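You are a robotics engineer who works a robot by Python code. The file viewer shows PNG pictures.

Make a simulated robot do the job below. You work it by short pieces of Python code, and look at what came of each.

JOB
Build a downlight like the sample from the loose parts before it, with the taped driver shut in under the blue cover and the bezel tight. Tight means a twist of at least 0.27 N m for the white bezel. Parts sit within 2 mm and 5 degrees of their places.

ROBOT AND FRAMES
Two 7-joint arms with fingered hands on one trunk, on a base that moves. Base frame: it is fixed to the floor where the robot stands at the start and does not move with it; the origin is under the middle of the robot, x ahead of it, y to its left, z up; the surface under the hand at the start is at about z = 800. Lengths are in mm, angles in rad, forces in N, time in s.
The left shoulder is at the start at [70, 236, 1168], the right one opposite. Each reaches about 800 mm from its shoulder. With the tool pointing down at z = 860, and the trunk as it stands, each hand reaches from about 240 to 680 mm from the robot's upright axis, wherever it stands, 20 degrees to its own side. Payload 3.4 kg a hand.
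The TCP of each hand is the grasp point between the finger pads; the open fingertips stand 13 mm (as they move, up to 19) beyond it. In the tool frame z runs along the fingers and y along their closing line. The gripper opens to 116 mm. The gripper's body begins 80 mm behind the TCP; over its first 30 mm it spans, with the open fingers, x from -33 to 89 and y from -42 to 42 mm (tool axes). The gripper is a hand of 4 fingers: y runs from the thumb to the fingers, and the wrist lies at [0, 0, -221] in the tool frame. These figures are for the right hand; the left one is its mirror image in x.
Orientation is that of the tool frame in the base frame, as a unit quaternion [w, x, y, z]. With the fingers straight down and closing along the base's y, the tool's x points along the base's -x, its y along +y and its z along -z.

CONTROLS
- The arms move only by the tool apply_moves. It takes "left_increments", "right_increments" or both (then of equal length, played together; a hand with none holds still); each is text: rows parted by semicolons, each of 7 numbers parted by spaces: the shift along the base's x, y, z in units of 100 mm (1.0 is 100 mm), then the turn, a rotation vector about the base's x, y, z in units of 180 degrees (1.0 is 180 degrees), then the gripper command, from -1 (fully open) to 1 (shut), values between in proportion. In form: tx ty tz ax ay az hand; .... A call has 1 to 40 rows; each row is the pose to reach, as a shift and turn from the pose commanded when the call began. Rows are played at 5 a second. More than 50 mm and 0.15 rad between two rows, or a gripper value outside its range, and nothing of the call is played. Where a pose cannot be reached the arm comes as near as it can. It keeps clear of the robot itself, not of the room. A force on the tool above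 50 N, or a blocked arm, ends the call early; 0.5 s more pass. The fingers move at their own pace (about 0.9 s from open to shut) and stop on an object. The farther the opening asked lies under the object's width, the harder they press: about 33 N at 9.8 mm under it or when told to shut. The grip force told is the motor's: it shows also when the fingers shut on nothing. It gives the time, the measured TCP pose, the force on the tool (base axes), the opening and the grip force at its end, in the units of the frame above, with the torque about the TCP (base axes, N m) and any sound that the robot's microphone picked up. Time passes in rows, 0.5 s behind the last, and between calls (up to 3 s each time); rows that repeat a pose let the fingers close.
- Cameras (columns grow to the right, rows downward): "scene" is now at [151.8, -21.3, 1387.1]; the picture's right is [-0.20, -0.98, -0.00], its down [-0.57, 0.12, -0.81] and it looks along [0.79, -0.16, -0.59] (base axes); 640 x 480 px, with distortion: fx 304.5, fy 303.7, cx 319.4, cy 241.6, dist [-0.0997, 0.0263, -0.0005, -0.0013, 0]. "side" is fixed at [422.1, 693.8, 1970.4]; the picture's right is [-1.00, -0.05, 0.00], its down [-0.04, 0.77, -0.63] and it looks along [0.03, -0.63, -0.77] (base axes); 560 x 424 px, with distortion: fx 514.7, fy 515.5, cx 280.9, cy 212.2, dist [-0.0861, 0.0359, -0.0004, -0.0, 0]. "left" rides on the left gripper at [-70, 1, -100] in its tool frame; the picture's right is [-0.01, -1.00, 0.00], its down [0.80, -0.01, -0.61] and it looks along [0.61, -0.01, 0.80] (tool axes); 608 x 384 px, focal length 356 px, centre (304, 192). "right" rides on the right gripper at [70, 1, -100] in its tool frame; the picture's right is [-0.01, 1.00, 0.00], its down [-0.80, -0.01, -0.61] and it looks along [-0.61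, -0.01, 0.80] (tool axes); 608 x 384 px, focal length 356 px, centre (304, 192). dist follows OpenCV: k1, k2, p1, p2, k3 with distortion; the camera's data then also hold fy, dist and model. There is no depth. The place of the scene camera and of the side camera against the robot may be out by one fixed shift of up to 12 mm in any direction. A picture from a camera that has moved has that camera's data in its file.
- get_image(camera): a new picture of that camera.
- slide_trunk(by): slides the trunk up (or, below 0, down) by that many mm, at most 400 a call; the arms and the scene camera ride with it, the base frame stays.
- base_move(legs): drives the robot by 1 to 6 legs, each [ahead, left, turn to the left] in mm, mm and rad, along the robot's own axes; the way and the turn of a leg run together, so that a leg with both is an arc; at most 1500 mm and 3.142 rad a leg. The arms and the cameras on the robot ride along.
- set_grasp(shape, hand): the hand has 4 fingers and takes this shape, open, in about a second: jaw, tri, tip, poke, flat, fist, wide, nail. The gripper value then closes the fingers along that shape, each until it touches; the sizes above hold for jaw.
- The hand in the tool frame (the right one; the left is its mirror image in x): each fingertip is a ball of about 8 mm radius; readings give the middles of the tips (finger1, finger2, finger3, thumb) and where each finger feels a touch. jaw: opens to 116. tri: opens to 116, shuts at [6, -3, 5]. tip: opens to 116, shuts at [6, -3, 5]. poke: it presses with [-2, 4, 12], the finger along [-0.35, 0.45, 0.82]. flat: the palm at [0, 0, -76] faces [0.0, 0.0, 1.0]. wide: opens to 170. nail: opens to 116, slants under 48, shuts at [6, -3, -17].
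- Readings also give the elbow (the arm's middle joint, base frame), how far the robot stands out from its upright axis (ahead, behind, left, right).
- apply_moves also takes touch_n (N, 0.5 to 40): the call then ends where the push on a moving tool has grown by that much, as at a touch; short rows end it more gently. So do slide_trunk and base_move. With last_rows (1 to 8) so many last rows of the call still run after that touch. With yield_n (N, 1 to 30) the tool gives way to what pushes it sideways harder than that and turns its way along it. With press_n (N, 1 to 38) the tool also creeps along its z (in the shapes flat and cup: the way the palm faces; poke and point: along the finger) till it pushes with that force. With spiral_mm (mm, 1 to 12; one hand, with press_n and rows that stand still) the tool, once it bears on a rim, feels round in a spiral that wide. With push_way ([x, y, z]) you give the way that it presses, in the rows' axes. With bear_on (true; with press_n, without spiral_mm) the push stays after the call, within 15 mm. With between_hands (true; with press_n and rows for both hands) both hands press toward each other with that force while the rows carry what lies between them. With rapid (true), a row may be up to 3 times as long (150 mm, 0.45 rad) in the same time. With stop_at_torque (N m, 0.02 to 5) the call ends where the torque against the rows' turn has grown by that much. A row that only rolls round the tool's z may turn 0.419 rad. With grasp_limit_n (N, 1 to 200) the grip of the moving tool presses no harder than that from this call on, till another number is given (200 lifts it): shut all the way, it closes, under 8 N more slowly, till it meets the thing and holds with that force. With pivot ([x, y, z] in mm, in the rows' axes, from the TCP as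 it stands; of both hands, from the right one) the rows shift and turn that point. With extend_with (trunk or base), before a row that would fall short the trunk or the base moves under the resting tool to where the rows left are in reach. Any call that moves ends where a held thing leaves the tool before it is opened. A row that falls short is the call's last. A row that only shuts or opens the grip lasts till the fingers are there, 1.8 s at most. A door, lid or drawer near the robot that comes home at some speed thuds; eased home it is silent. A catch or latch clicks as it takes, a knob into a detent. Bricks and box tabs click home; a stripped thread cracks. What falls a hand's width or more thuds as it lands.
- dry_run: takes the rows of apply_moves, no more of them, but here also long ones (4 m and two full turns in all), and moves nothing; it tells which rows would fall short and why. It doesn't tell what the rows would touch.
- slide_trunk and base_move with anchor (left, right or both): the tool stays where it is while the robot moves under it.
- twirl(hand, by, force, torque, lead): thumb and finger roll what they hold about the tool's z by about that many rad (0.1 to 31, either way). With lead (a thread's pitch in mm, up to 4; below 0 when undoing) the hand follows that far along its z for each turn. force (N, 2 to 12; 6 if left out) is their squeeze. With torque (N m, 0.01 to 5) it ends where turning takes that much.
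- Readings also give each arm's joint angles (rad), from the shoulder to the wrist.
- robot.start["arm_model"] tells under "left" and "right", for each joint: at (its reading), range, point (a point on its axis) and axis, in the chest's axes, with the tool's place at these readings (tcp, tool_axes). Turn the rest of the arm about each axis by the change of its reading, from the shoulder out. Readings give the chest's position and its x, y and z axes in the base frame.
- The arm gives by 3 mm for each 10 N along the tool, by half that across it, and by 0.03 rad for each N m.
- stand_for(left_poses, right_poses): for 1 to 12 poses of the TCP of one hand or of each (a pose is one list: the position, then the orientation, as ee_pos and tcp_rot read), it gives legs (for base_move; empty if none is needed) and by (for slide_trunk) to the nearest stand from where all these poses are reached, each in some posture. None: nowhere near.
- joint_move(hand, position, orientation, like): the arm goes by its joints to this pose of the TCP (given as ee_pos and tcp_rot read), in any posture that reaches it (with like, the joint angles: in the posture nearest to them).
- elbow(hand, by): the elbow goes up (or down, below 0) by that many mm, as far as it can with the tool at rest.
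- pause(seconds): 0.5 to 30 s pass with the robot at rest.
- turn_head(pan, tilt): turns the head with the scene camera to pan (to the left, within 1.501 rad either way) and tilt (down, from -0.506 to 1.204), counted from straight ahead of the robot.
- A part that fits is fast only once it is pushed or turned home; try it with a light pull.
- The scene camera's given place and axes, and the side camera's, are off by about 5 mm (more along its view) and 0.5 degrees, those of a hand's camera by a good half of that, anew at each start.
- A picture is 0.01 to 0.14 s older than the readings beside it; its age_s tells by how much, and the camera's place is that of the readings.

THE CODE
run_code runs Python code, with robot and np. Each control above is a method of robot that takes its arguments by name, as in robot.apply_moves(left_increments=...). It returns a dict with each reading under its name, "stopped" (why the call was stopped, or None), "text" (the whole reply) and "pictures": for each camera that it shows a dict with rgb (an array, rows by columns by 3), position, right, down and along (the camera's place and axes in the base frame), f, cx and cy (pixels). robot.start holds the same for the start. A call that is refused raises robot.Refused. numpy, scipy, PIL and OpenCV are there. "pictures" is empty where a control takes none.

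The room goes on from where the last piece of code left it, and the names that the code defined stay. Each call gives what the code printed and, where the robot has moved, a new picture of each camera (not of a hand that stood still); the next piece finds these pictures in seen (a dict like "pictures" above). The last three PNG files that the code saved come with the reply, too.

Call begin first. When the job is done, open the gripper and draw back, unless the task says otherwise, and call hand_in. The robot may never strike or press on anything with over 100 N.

Request:
begin()

```text
The code runs in /workdir/runs/start0.
clock: 0.0
left_ee_pos: [558.8, 60.2, 1118.5]
left_tcp_rot: [-0.001, -0.001, 1.0, 0.001]
left_wrist_force: [0.6, 0.1, 0.3]
left_wrist_torque: [-0.01, 0.04, -0.02]
left_gripper_width: 115.8
left_grasp_force: 0.1
left_shape: jaw
left_fingertips: [[-18.8, 66.4, 4.9], [19.1, 65.6, 5.1], [19.3, -66.2, 5.6], [-18.2, -66.1, 4.8]]
left_joint angles: [1.792, 0.136, -1.323, 0.909, -1.566, 1.922, -0.77]
left_elbow: [334.4, 247.1, 1234.1]
right_ee_pos: [341.2, -283.5, 1106.8]
right_tcp_rot: [0.001, 0.0, 1.0, 0.0]
right_wrist_force: [-0.2, 0.2, -0.3]
right_wrist_torque: [0.02, 0.0, 0.01]
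right_gripper_width: 115.9
right_grasp_force: 0.0
right_shape: jaw
right_fingertips: [[19.2, 65.2, 5.1], [-19.2, 65.7, 4.8], [-18.8, -66.4, 5.1], [19.2, -65.9, 3.7]]
right_joint angles: [0.044, 2.149, 0.349, 2.189, -0.883, 1.522, 2.264]
right_elbow: [92.4, -459.0, 1328.1]
trunk travel left (down, up): [-675.0, 265.0]
robot x, y, heading: [-2.9, -2.0, -0.001]
stands out: [654.0, 263.0, 318.0, 539.0]
chest position: [3.2, -2.2, 1168.6]
chest axes: [[1.0, 0.0, -0.0026], [0.0, 1.0, 0.001], [0.0026, -0.001, 1.0]]
head pan, tilt: [-0.201, 0.623]
at 0 s; pictures: scene, right, left, side
```

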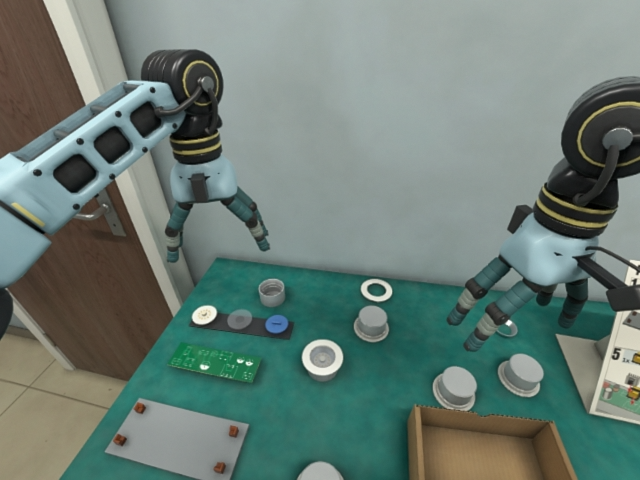

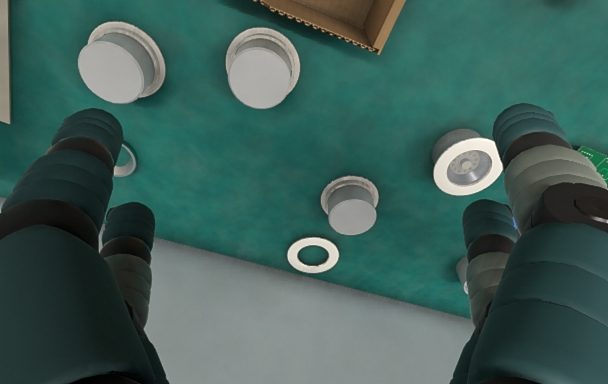

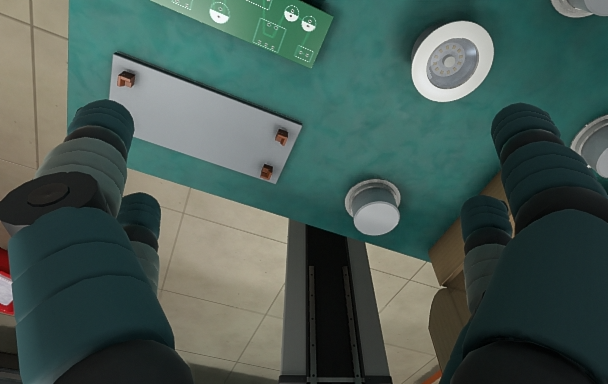

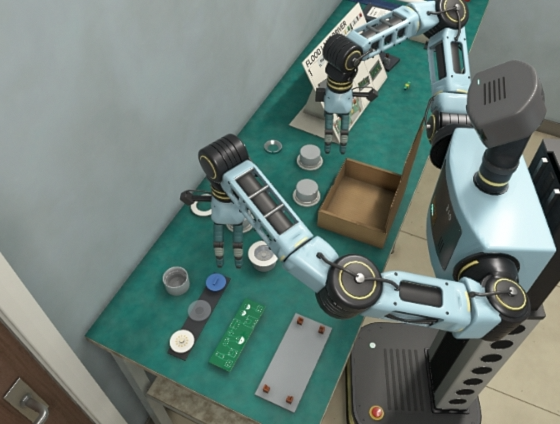

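```python
from PIL import Image
import cv2, json
print(robot.start.keys())
P=robot.start['pictures']
for k,v in P.items():
    print(k,{a:(b if a!='rgb' else b.shape) for a,b in v.items()})
def up(p,name,box=None,s=3):
    im=Image.fromarray(p['rgb'] if isinstance(p,dict) else p)
    if box: im=im.crop(box)
    im=im.resize((int(im.width*s),int(im.height*s)),Image.BICUBIC)
    im.save(name)
up(P['scene'],'a.png',(140,240,420,420),4.5)
up(P['side'],'b.png',(130,120,420,424),4)
up(P['scene'],'c.png',(400,230,640,480),4)
print(robot.start['arm_model'])
```

```text
dict_keys(['stopped', 'text', 'clock', 'left_ee_pos', 'left_tcp_rot', 'left_wrist_force', 'left_wrist_torque', 'left_gripper_width', 'left_grasp_force', 'left_shape', 'left_fingertips', 'left_joint angles', 'left_elbow', 'right_ee_pos', 'right_tcp_rot', 'right_wrist_force', 'right_wrist_torque', 'right_gripper_width', 'right_grasp_force', 'right_shape', 'right_fingertips', 'right_joint angles', 'right_elbow', 'trunk travel left (down, up)', 'robot x, y, heading', 'stands out', 'chest position', 'chest axes', 'head pan, tilt', 'pictures', 'arm_model'])
scene {'position': array([ 151.8,  -21.3, 1387.1]), 'right': array([-1.986e-01, -9.801e-01, -5.000e-04]), 'down': array([-0.5745,  0.1168, -0.8101]), 'along': array([ 0.7941, -0.1606, -0.5863]), 'f': 304.5, 'cx': 319.4, 'cy': 241.6, 'fy': 303.7, 'dist': array([-0.0997,  0.0263, -0.0005, -0.0013,  0.    ]), 'model': 'radial', 'age_s': 0.031, 'rgb': (480, 640, 3)}
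right {'position': array([ 271.5, -283.8, 1207.4]), 'right': array([0.0119, 1.    , 0.0026]), 'down': array([ 0.7965, -0.0111,  0.6044]), 'along': array([ 0.6044, -0.0051, -0.7967]), 'f': 356.2, 'cx': 304.0, 'cy': 192.0, 'age_s': 0.03, 'rgb': (384, 608, 3)}
left {'position': array([ 628.3,   61.9, 1217.1]), 'right': array([ 0.0087, -1.    , -0.0029]), 'down': array([-0.7942, -0.0087,  0.6076]), 'along': array([-0.6076, -0.003 , -0.7942]), 'f': 356.2, 'cx': 304.0, 'cy': 192.0, 'age_s': 0.05, 'rgb': (384, 608, 3)}
side {'position': array([ 422.1,  693.8, 1970.4]), 'right': array([-0.9986, -0.0527,  0.    ]), 'down': array([-0.0407,  0.7718, -0.6345]), 'along': array([ 0.0334, -0.6337, -0.7729]), 'f': 514.7, 'cx': 280.9, 'cy': 212.2, 'fy': 515.5, 'dist': array([-0.0861,  0.0359, -0.0004, -0.    ,  0.    ]), 'model': 'radial', 'age_s': 0.082, 'rgb': (424, 560, 3)}
{'left': {'at': [1.79176, 0.13561, -1.32244, 0.90879, -1.56539, 1.92213, -0.76934], 'range': [[-1.15192, 2.96706], [-0.40143, 2.56563], [-2.56563, 2.56563], [0.03491, 2.51327], [-2.86234, 2.86234], [-2.00713, 2.00713], [-3.00197, 3.00197]], 'point': [[67.0, 170.4, 0.1], [67.0, 237.3, 0.0], [146.3, 248.4, 18.0], [333.4, 246.8, 67.8], [417.2, 201.3, 101.8], [551.7, 62.2, 173.5], [551.9, 62.2, 118.5]], 'axis': [[0.0, -1.0, 0.001], [-0.2217, 0.001, 0.9751], [-0.9662, -0.1354, -0.2195], [0.2473, -0.2445, -0.9376], [-0.6518, 0.674, -0.3477], [0.7183, 0.6957, 0.0023], [-0.0042, 0.0011, 1.0]], 'slides': [False, False, False, False, False, False, False], 'tcp': [552.6, 62.0, -47.9], 'tool_axes': [[-1.0, 0.0, -0.0042], [0.0, 1.0, -0.0011], [0.0042, -0.0011, -1.0]]}, 'right': {'at': [0.04433, 2.1478, 0.34924, 2.18777, -0.88383, 1.52158, 2.26299], 'range': [[-1.15192, 2.96706], [-0.40143, 2.56563], [-2.56563, 2.56563], [0.03491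, 2.51327], [-2.86234, 2.86234], [-2.00713, 2.00713], [-3.00197, 3.00197]], 'point': [[67.0, -168.0, 0.4], [67.0, -234.9, 0.5], [64.9, -303.6, 45.3], [86.5, -458.6, 159.2], [176.0, -413.2, 173.0], [334.8, -281.7, 163.4], [335.0, -281.7, 108.4]], 'axis': [[0.0, -1.0, 0.001], [-0.9989, 0.0, -0.0468], [-0.0256, -0.8376, 0.5457], [-0.3787, 0.5133, 0.7701], [0.7694, 0.6371, -0.0464], [-0.6379, 0.7701, -0.0034], [0.0044, -0.0009, -1.0]], 'slides': [False, False, False, False, False, False, False], 'tcp': [335.8, -281.9, -58.0], 'tool_axes': [[-1.0, 0.0003, -0.0044], [0.0003, 1.0, -0.0009], [0.0044, -0.0009, -1.0]]}}
at 0 s; pictures: a.png, b.png, c.png
```

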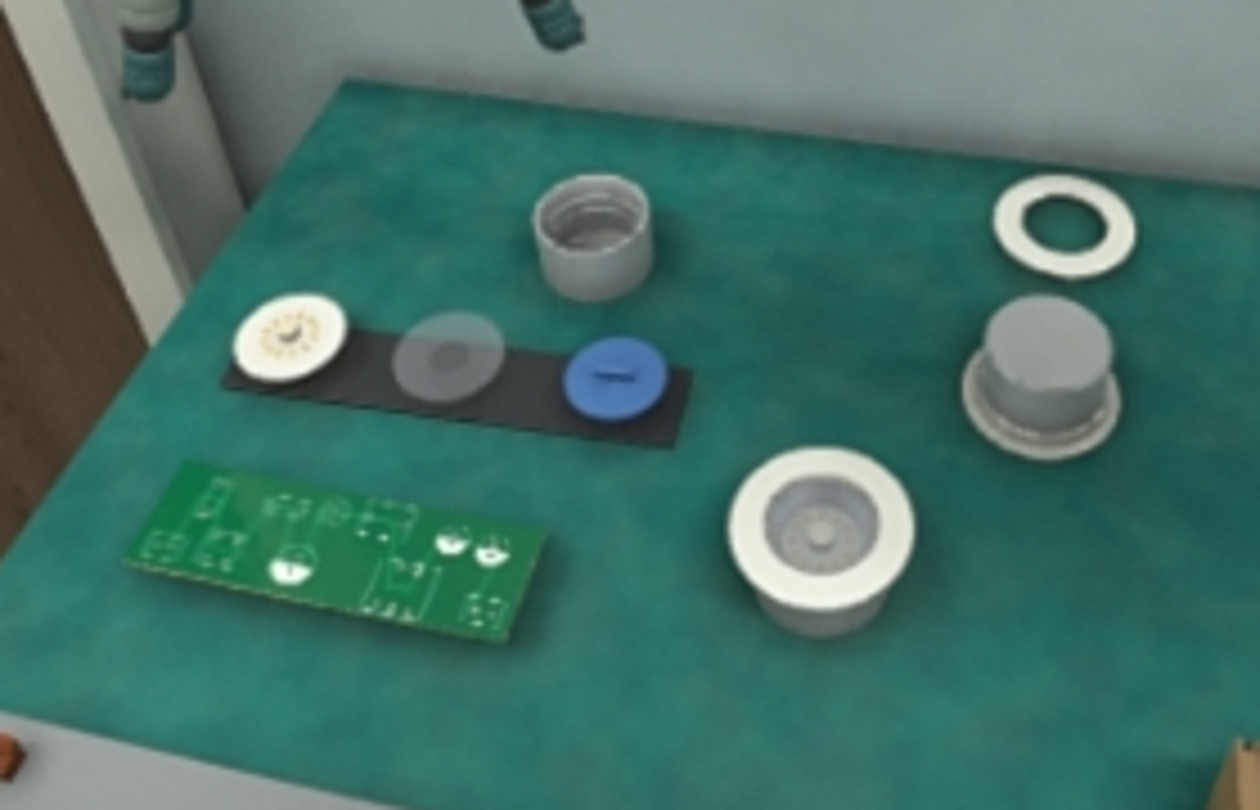

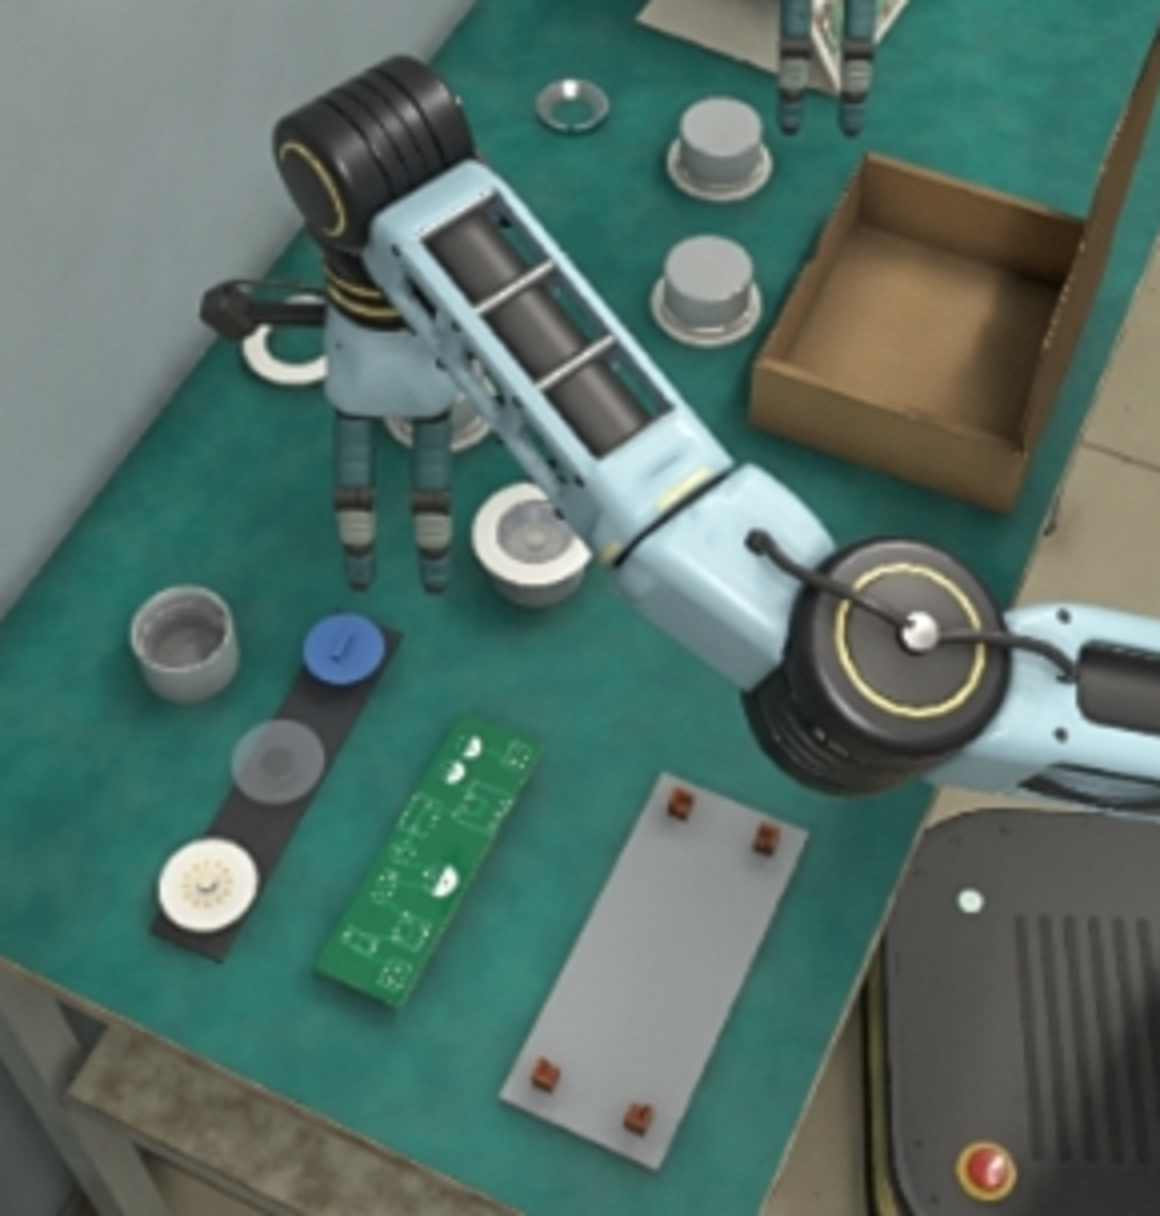

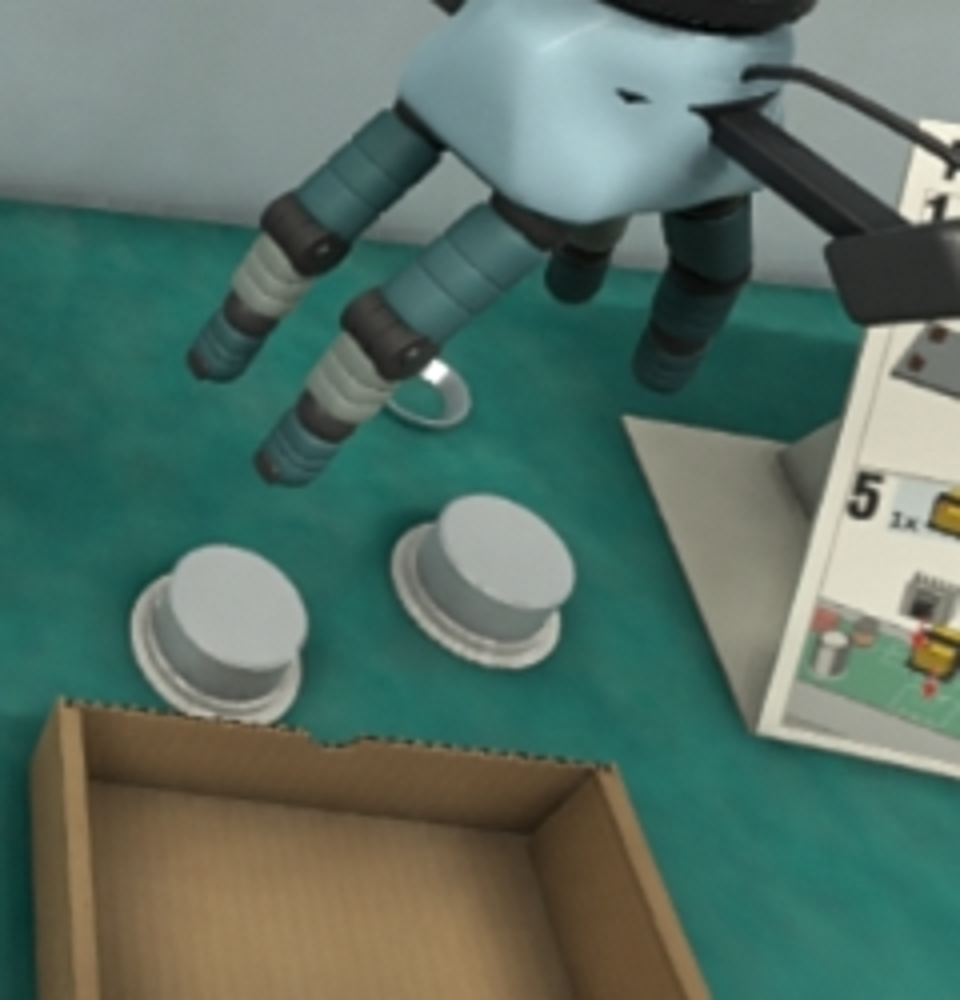

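```python
up(P['side'],'b.png',(270,0,500,170),5)
r=robot.turn_head(pan=-0.9,tilt=0.75)
print(r['text'])
p=robot.get_image(camera='scene')
print(p.keys())
p=p['pictures']['scene']
up(p,'a.png',None,2.5)
```

```text
clock: 1.5
left_ee_pos: [558.5, 60.5, 1118.5]
left_tcp_rot: [-0.001, -0.001, 1.0, 0.001]
left_wrist_force: [0.1, 0.9, -0.1]
left_wrist_torque: [0.0, -0.03, 0.02]
left_gripper_width: 115.8
left_grasp_force: 0.1
left_shape: jaw
left_fingertips: [[-18.8, 66.4, 4.9], [19.1, 65.6, 5.1], [19.3, -66.2, 5.6], [-18.2, -66.1, 4.8]]
left_joint angles: [1.792, 0.136, -1.323, 0.909, -1.566, 1.923, -0.77]
left_elbow: [334.4, 247.1, 1234.1]
right_ee_pos: [341.3, -283.5, 1106.4]
right_tcp_rot: [0.0, 0.0, 1.0, 0.0]
right_wrist_force: [-0.4, -0.2, -0.4]
right_wrist_torque: [-0.01, 0.0, 0.0]
right_gripper_width: 115.9
right_grasp_force: 0.0
right_shape: jaw
right_fingertips: [[19.2, 65.2, 5.1], [-19.2, 65.7, 4.8], [-18.8, -66.4, 5.1], [19.2, -65.9, 3.7]]
right_joint angles: [0.044, 2.147, 0.349, 2.187, -0.883, 1.522, 2.262]
right_elbow: [92.4, -459.0, 1328.1]
trunk travel left (down, up): [-675.0, 265.0]
robot x, y, heading: [-2.9, -2.0, -0.001]
stands out: [654.0, 263.0, 318.0, 539.0]
chest position: [3.2, -2.2, 1168.6]
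chest axes: [[1.0, 0.0, -0.0026], [0.0, 1.0, 0.001], [0.0026, -0.001, 1.0]]
head pan, tilt: [-0.901, 0.752]
dict_keys(['stopped', 'text', 'taken', 'pictures'])
at 1 s; pictures: scene, side, b.png, a.png
```

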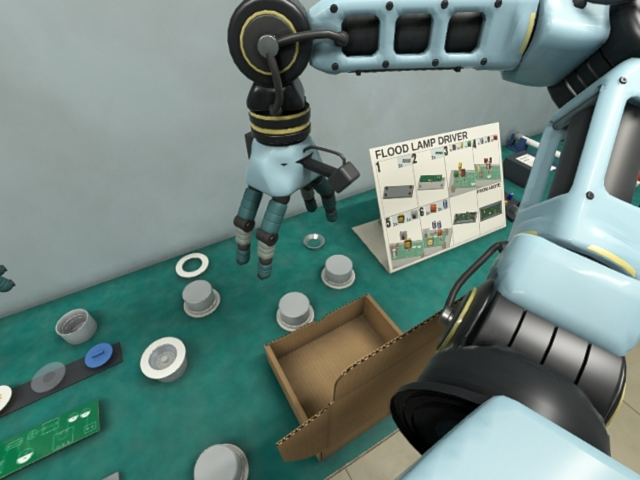

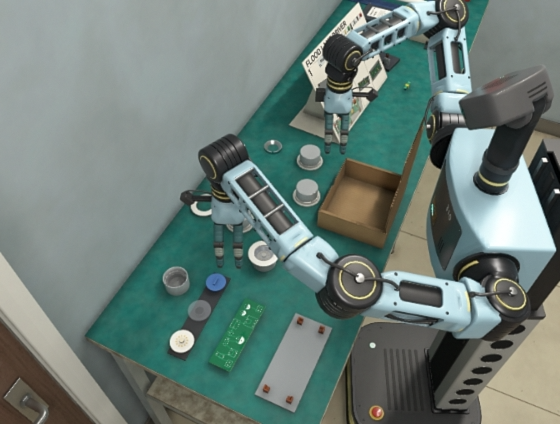

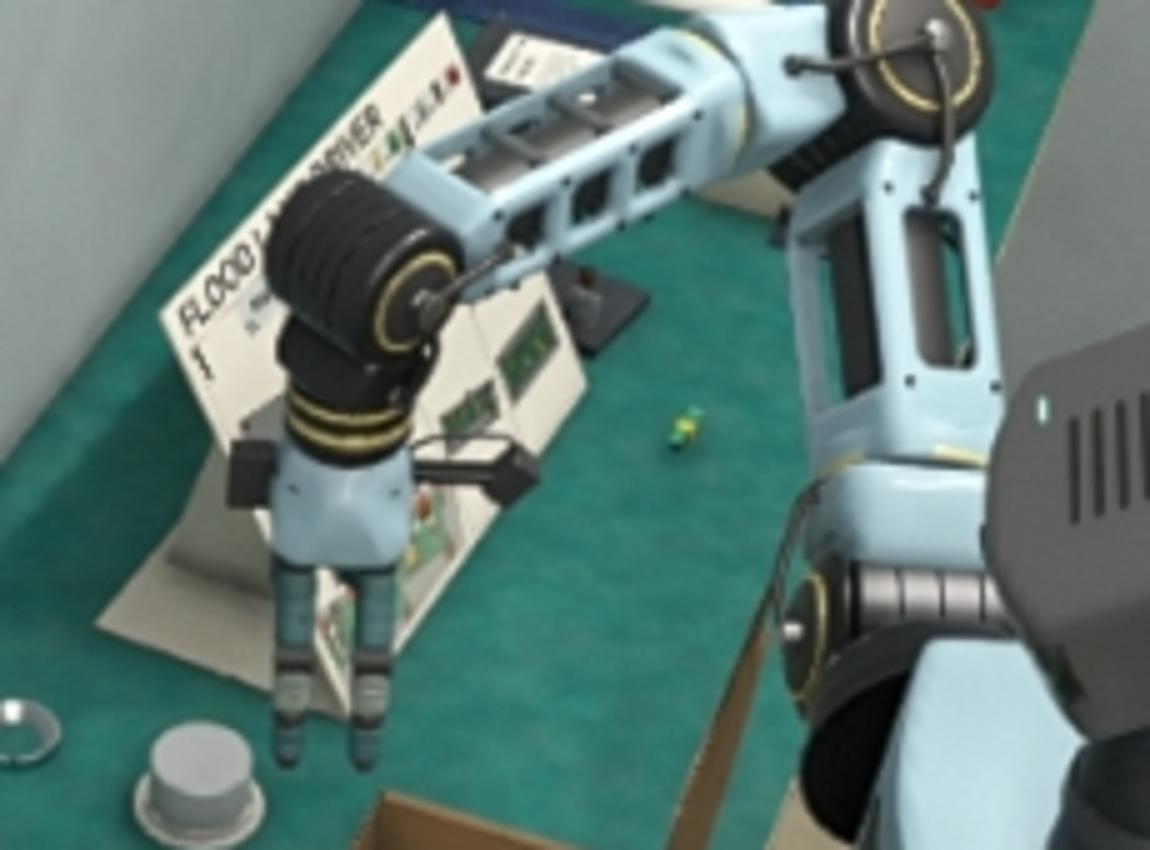

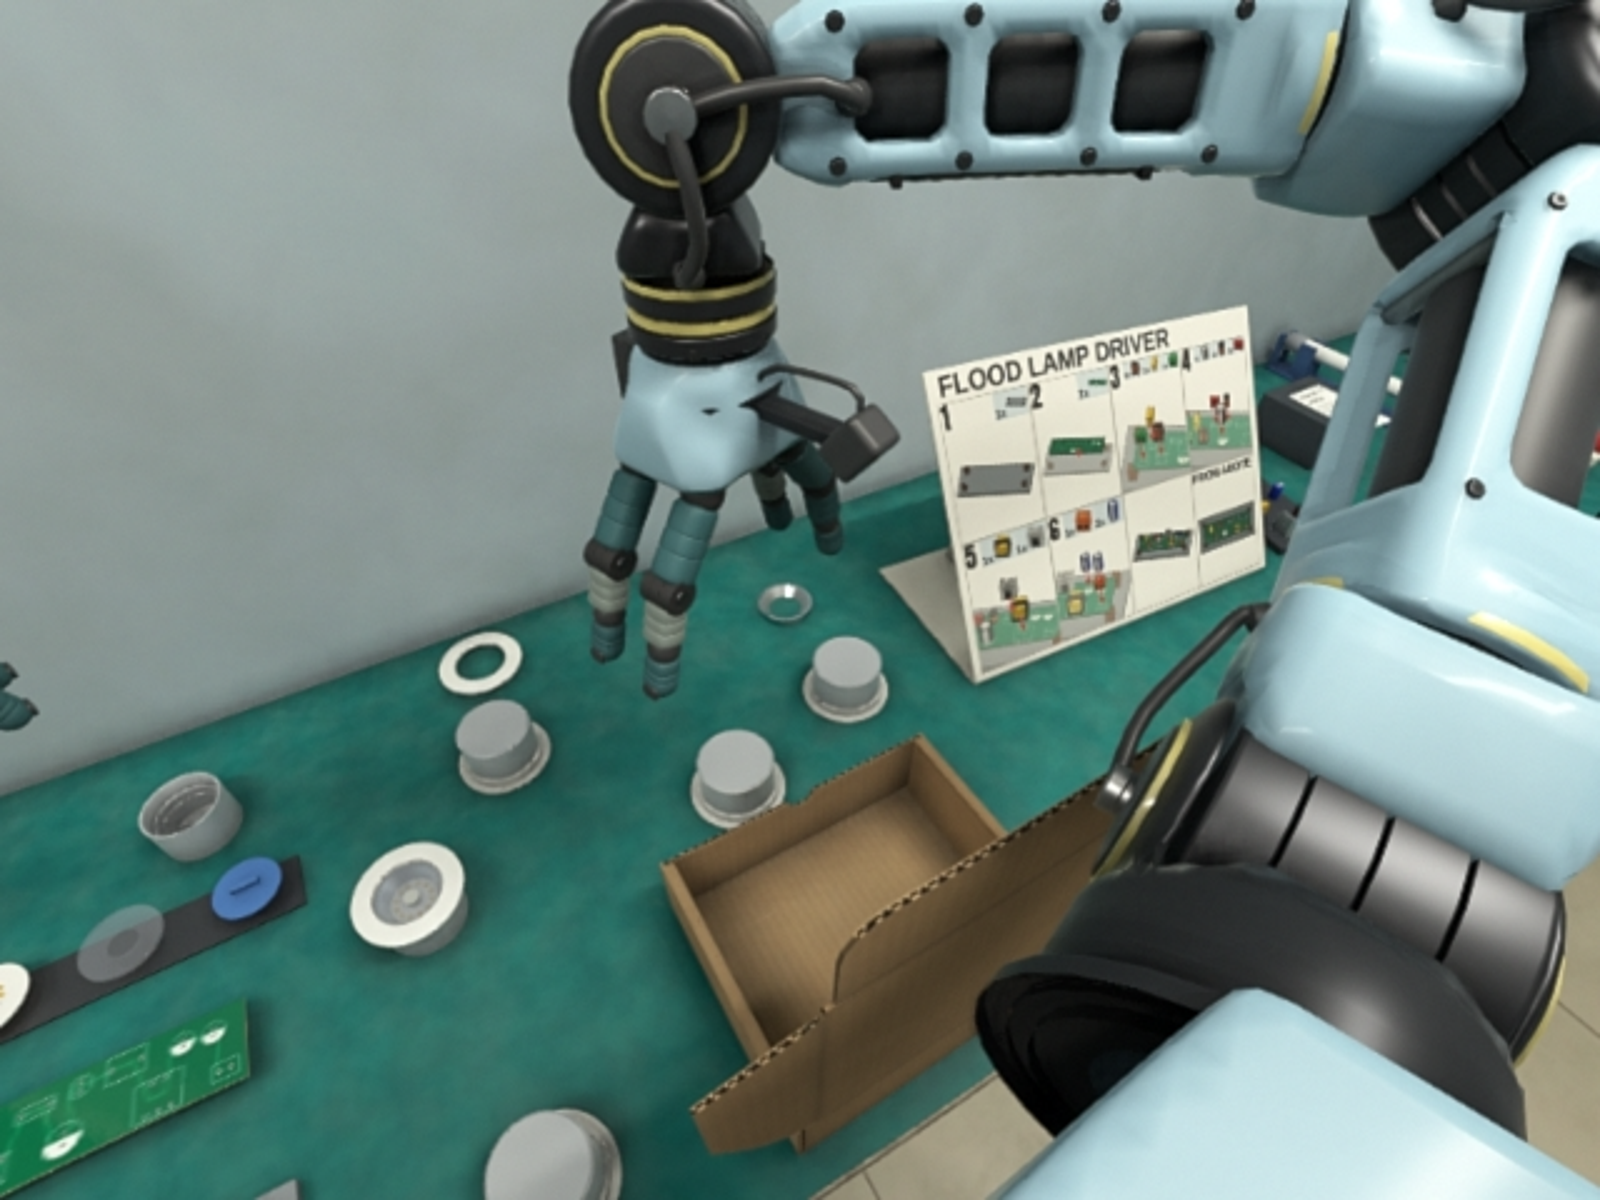

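```python
from scipy.spatial.transform import Rotation as Rot
np.set_printoptions(precision=2,suppress=True,linewidth=160)
def camK(p):
    K=np.array([[p['f'],0,p['cx']],[0,p.get('fy',p['f']),p['cy']],[0,0,1.]])
    d=np.array(p.get('dist',np.zeros(5)),float)
    R=np.array([p['right'],p['down'],p['along']],float)
    U,S,Vt=np.linalg.svd(R); R=U@Vt
    return K,d,R,np.array(p['position'],float)
def ray(p,uv):
    K,d,R,c=camK(p)
    uv=np.array(uv,float).reshape(-1,1,2)
    n=cv2.undistortPointsIter(uv,K,d,None,None,(cv2.TERM_CRITERIA_COUNT|cv2.TERM_CRITERIA_EPS,50,1e-9)).reshape(-1,2)
    v=np.c_[n,np.ones(len(n))]@R
    return c,v/np.linalg.norm(v,axis=1)[:,None]
def bp(p,uv,z):
    c,v=ray(p,uv)
    o=c+v*((z-c[2])/v[:,2])[:,None]
    return o[0] if len(o)==1 else o
def proj(p,X):
    K,d,R,c=camK(p)
    X=np.array(X,float).reshape(-1,3)
    Y=(X-c)@R.T
    uv,_=cv2.projectPoints(Y,np.zeros(3),np.zeros(3),K,d)
    uv=uv.reshape(-1,2)
    return uv[0] if len(uv)==1 else uv
def tri(obs):
    A=np.zeros((3,3));b=np.zeros(3)
    for p,uv in obs:
        c,v=ray(p,uv);v=v[0]
        M=np.eye(3)-np.outer(v,v);A+=M;b+=M@c
    X=np.linalg.solve(A,b)
    return X,[np.round(proj(p,X)-np.array(uv),1) for p,uv in obs]
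S0=P['scene'];D0=P['side']
def a2(u,v): return (140+u/4.5,240+v/4.5)
def b2(u,v): return (130+u/4,120+v/4)
print('housing top',tri([(S0,a2(592,212)),(D0,b2(182,630))]))
print('led',tri([(S0,a2(290,337)),(D0,b2(207,885))]))
print('lens',tri([(S0,a2(449,356)),(D0,b2(278,761))]))
print('blue',tri([(S0,a2(615,378)),(D0,b2(344,650))]))
print('sample',tri([(S0,a2(821,527)),(D0,b2(532,534)),(P['left'],(453,61)),(P['right'],(468,166))]))
print('bezel',tri([(S0,a2(1064,226)),(p,(480/2.5,662/2.5)),(P['right'],(313,254))]))
print('refl',tri([(D0,b2(572,104)),(p,(785/2.5,602/2.5))]))
print('driver',bp(D0,(407,86),805))
print('table corner',tri([(S0,a2(347,80)),(D0,(85,338))]))
for uv in [(85,338),(320,424),(364,318),(420,170),(340,0),(490,0)]: print(uv,bp(D0,uv,800))
```

```text
housing top (array([736.62, -11.21, 825.17]), [array([-0.3,  0.4]), array([-0.3, -0.5])])
led (array([692.48, 159.66, 805.64]), [array([ 0.2, -0.3]), array([0.2, 0.3])])
lens (array([661.72,  72.56, 806.53]), [array([ 0.1, -0.2]), array([0.1, 0.2])])
blue (array([631.41, -13.89, 803.88]), [array([-0. ,  0.1]), array([-0. , -0.1])])
sample (array([509.26, -92.09, 837.97]), [array([-3.7, -3.3]), array([ 0.8, -0.7]), array([-2.2,  2.9]), array([-6.2, -3.4])])
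bezel (array([ 667.1 , -272.81,  832.46]), [array([-0.7, -0.4]), array([-0. , -1.9]), array([ 0.8, -3.5])])
refl (array([ 514.44, -559.09,  786.83]), [array([0. , 0.1]), array([ 0. , -0.1])])
driver [  36.95 -890.5   805.  ]
table corner (array([948.62, 151.94, 780.19]), [array([-0.5,  0.7]), array([-0.6, -1. ])])
(85, 338) [937.7  163.43 800.  ]
(320, 424) [353.79 337.51 800.  ]
(364, 318) [244.48  68.61 800.  ]
(420, 170) [  40.56 -461.92  800.  ]
(340, 0) [  270.15 -1523.51   800.  ]
(490, 0) [ -425.59 -1581.35   800.  ]
at 1 s; pictures: none, as the robot has not moved
```

```python
up(D0,'a.png',(60,280,560,424),3)
r=robot.turn_head(pan=0.5,tilt=1.2)
p=robot.get_image(camera='scene')['pictures']['scene']
up(p,'b.png',None,2)
up(P['left'],'c.png',None,2.2)
S1=p
```

```text
at 3 s; pictures: scene, side, a.png, b.png, c.png
```

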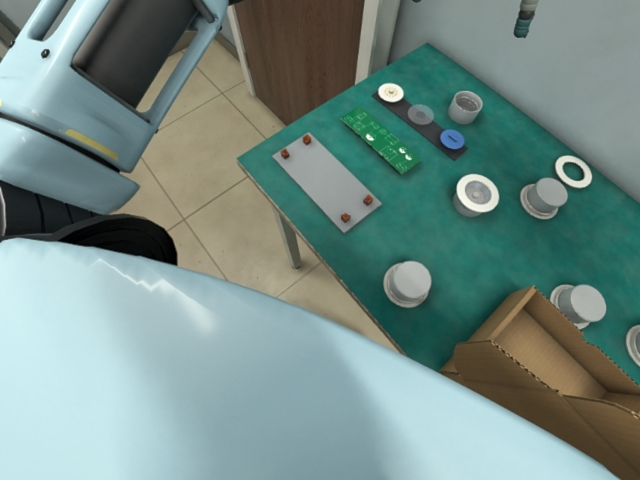

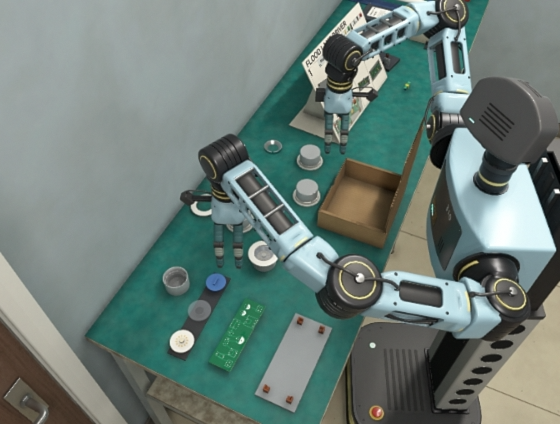

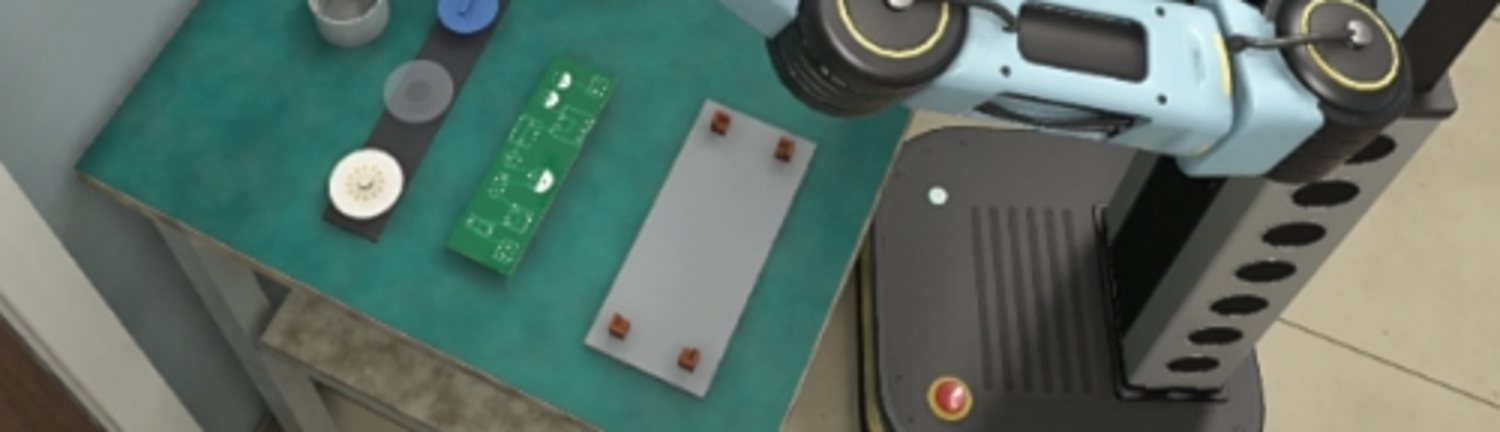

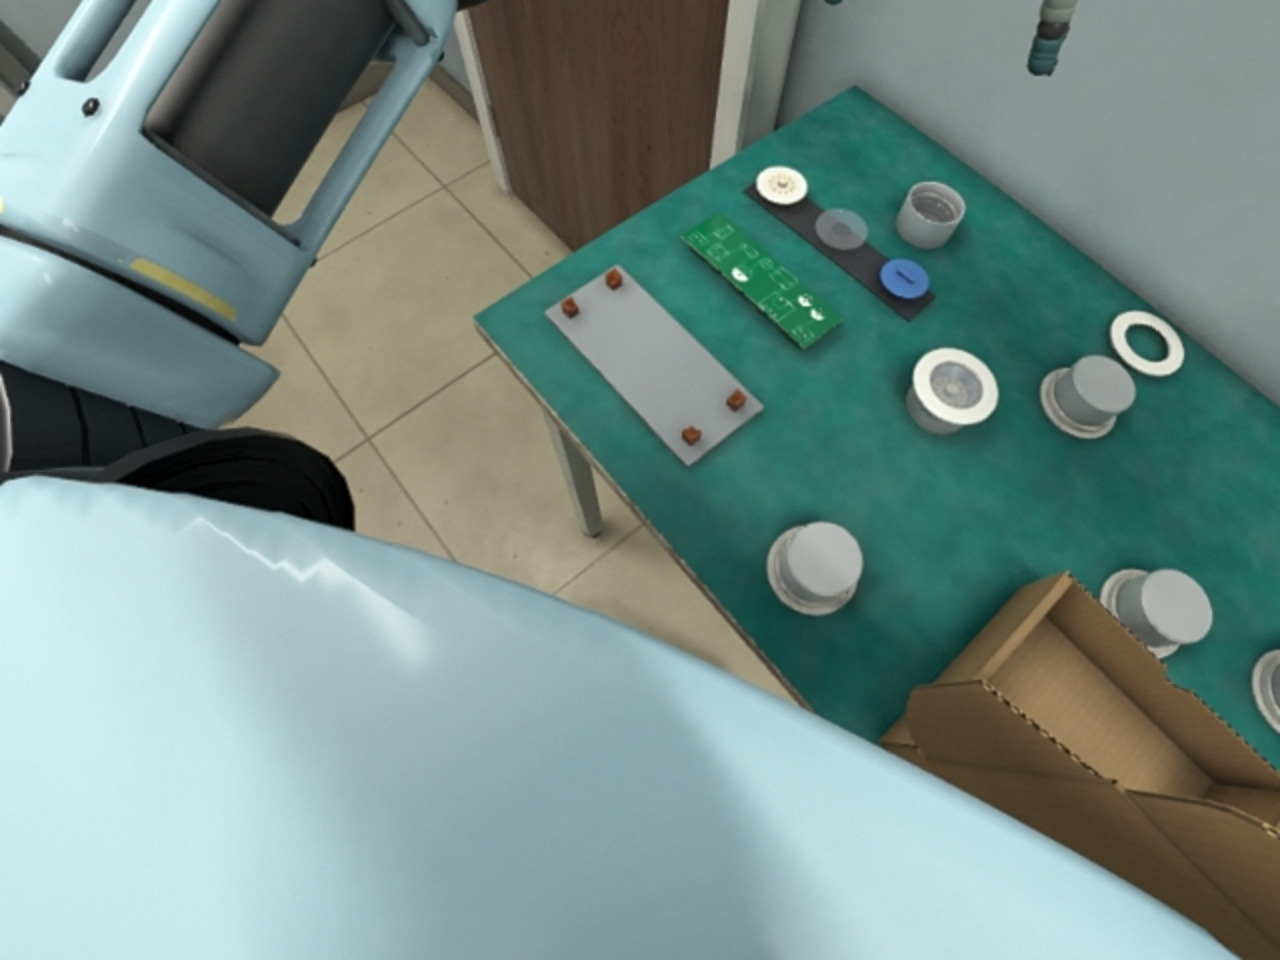

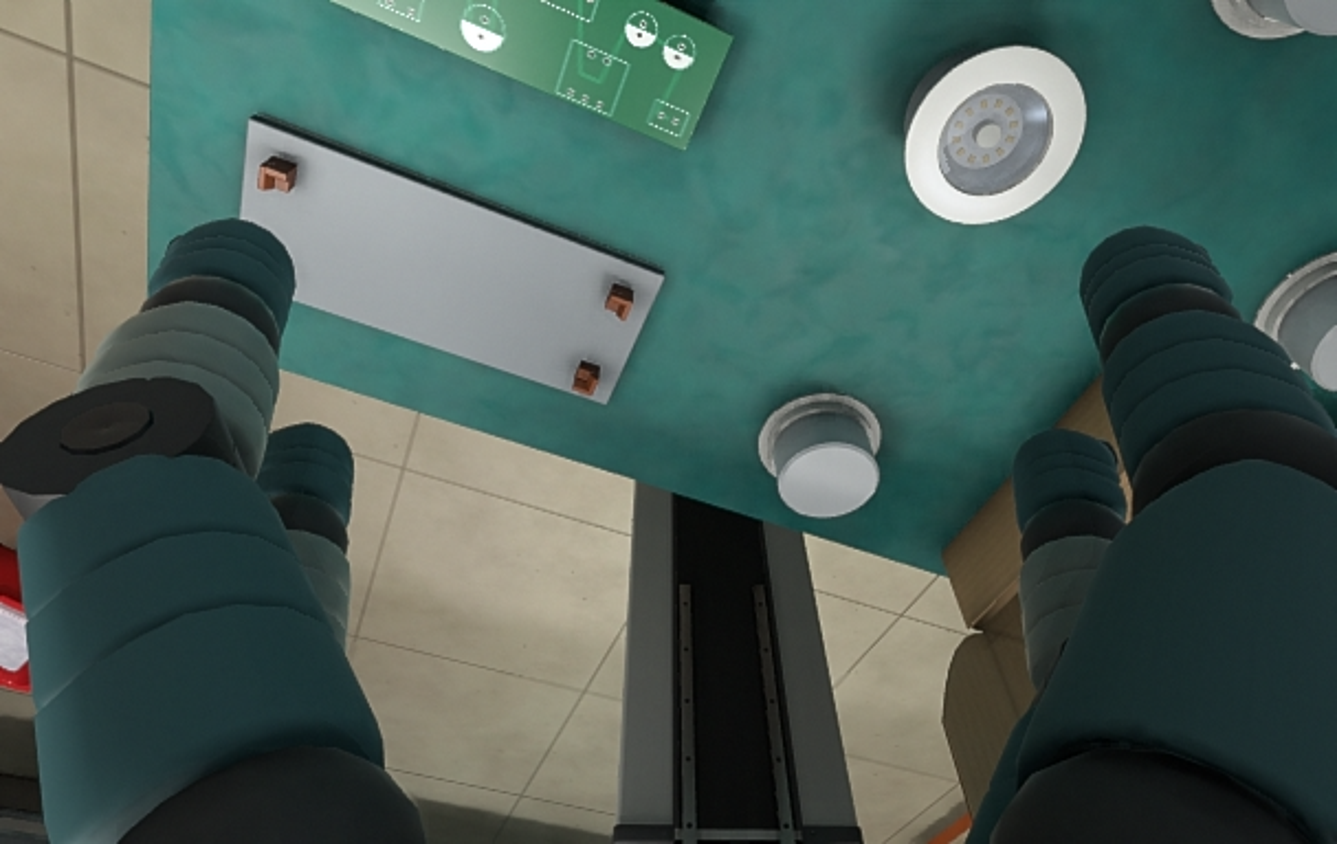

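```python
print('leg foot',bp(S1,(297,267),0))
print('front-left corner',tri([(S1,(237,159))]+[(D0,(317,432))]))
print(bp(S1,(237,159),790),bp(S1,(405,355),790),bp(S1,(428,43),790))
for uv in [(350,400),(355,330),(385,322),(480,420),(475,395)]: print('base',uv,bp(D0,uv,200))
for uv in [(432,348),(432,410),(467,412)]: print('col',uv,bp(D0,uv,250))
r=robot.turn_head(pan=-0.9,tilt=0.9)
S2=robot.get_image(camera='scene')['pictures']['scene']
up(S2,'a.png',None,2)
up(D0,'b.png',(300,100,560,330),5)
```

```text
leg foot [402.03 308.58   0.  ]
front-left corner (array([361.65, 361.77, 822.81]), [array([-0.1,  0.1]), array([-0.1, -0.1])])
[378.01 382.86 790.  ] [179.38 -99.51 790.  ] [958.15 148.87 790.  ]
base (350, 400) [215.7   68.03 200.  ]
base (355, 330) [ 189.67 -199.79  200.  ]
base (385, 322) [  73.88 -238.53  200.  ]
base (480, 420) [-226.89  120.15  200.  ]
base (475, 395) [-224.39   33.35  200.  ]
col (432, 348) [ -79.05 -115.5   250.  ]
col (432, 410) [-51.95 108.46 250.  ]
col (467, 412) [-169.16  111.12  250.  ]
at 5 s; pictures: scene, side, a.png, b.png
```

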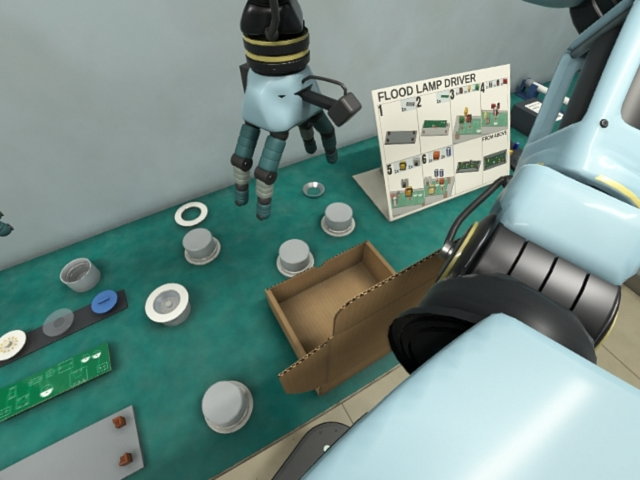

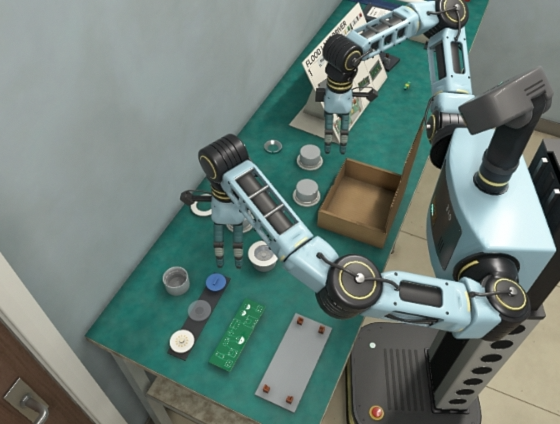

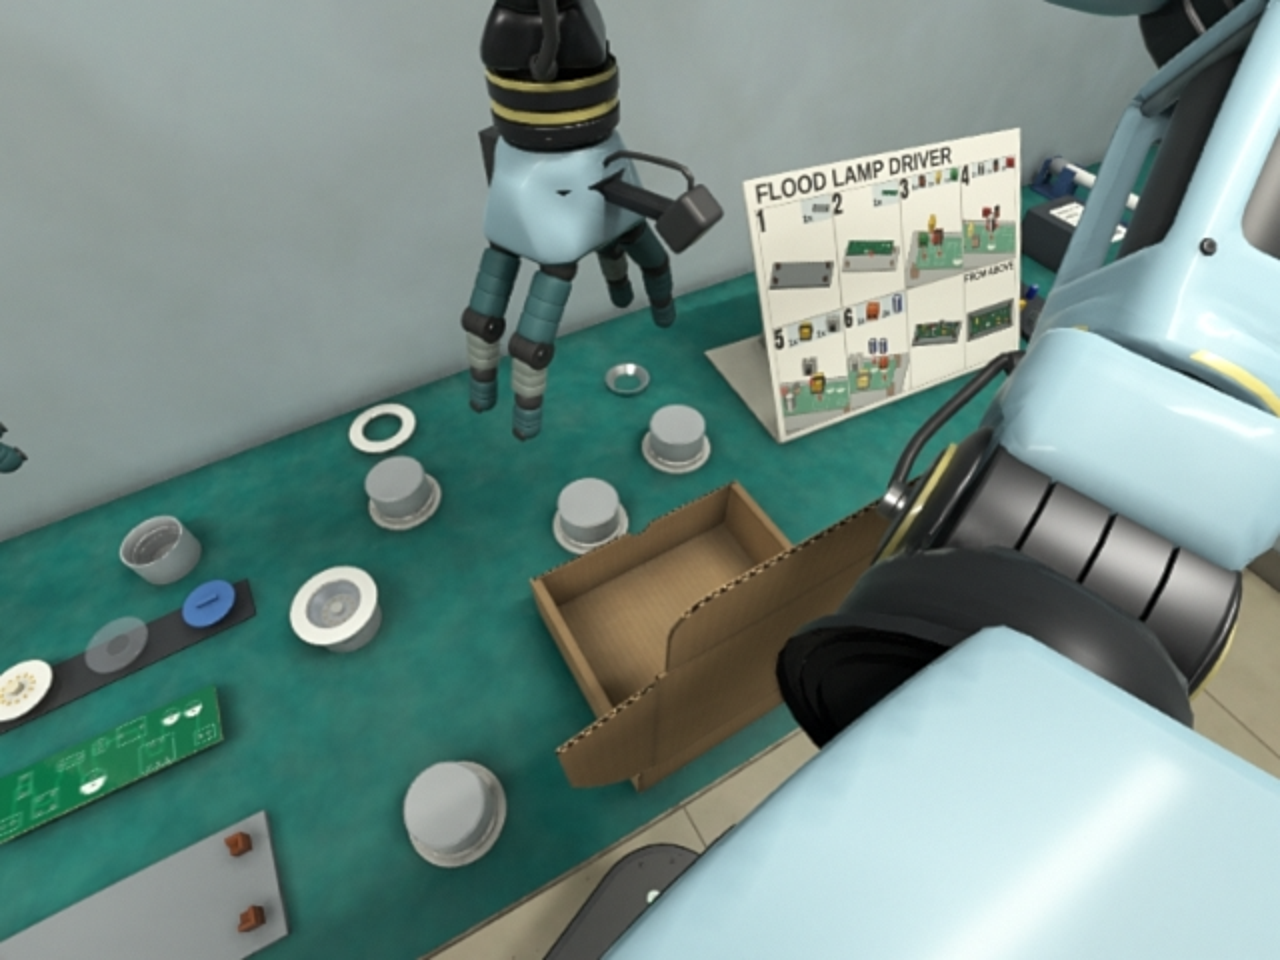

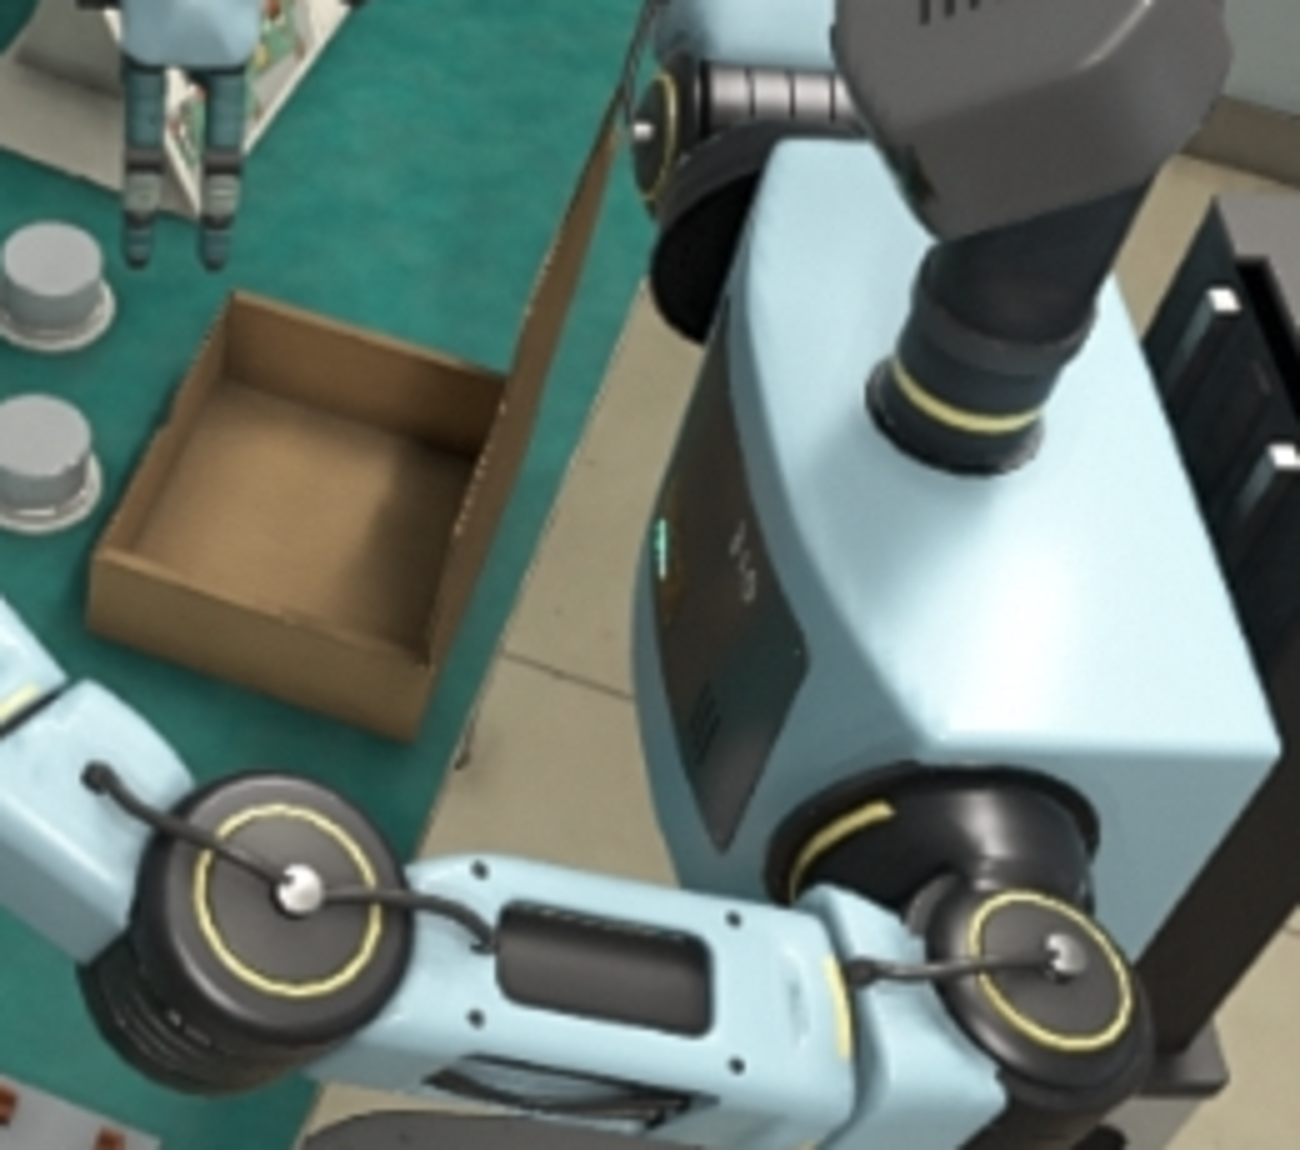

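```python
def d5(u,v): return (300+u/5,100+v/5)
print('box front-left top',tri([(S2,(531/2,580/2)),(D0,d5(92,548)),(S1,(1068/2,573/2))]))
print('box front-right top',tri([(S2,(735/2,482/2)),(D0,d5(235,292))]))
print('box near-left bottom',tri([(S2,(641/2,790/2)),(D0,d5(415,742))]))
print('lid corner',tri([(S2,(667/2,672/2)),(S1,(1115/2,782/2))]))
print('lid wing',tri([(S2,(557/2,752/2)),(S1,(985/2,682/2))]))
print('lid top',tri([(S2,(685/2,615/2)),(D0,d5(457,530))]))
print('card TL',tri([(S2,(744/2,181/2)),(D0,(270+161/5,317/5))]))
print('card TR',tri([(S2,(1019/2,128/2)),(D0,(270+443/5,12/5))]))
print('card BL',tri([(S2,(781/2,442/2)),(D0,(270+349/5,717/5))]))
print('card BR',bp(D0,(270+587/5,385/5),790))
print('driver',bp(D0,(407,86),795))
```

```text
box front-left top (array([ 363.74, -229.  ,  863.15]), [array([-0.6, -3.9]), array([ 0.7, -0. ]), array([-4.2,  0.9])])
box front-right top (array([ 277.63, -451.89,  847.65]), [array([ 0. , -0.1]), array([0. , 0.1])])
box near-left bottom (array([ 175.61, -157.9 ,  786.67]), [array([-0.7, -1.9]), array([1.1, 0.6])])
lid corner (array([ 168.62, -161.65, 1074.88]), [array([-4.8, -3. ]), array([-1.4,  6.6])])
lid wing (array([ 185.88, -101.7 , 1065.21]), [array([-3.8, -2.6]), array([-1.4,  4.6])])
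lid top (array([ 188.93, -232.02,  923.97]), [array([ 1.2, 19.9]), array([-6.4, -9. ])])
card TL (array([ 426.56, -652.01, 1055.4 ]), [array([-1.3,  2. ]), array([ 0.5, -1.6])])
card TR (array([  234.16, -1026.59,  1060.86]), [array([-2.4,  1.4]), array([ 1.2, -1.3])])
card BL (array([ 290.62, -599.7 ,  773.83]), [array([-0.1,  0.3]), array([-0.1, -0.3])])
card BR [ 101.45 -962.58  790.  ]
driver [  33.64 -904.1   795.  ]
at 5 s; pictures: none, as the robot has not moved
```

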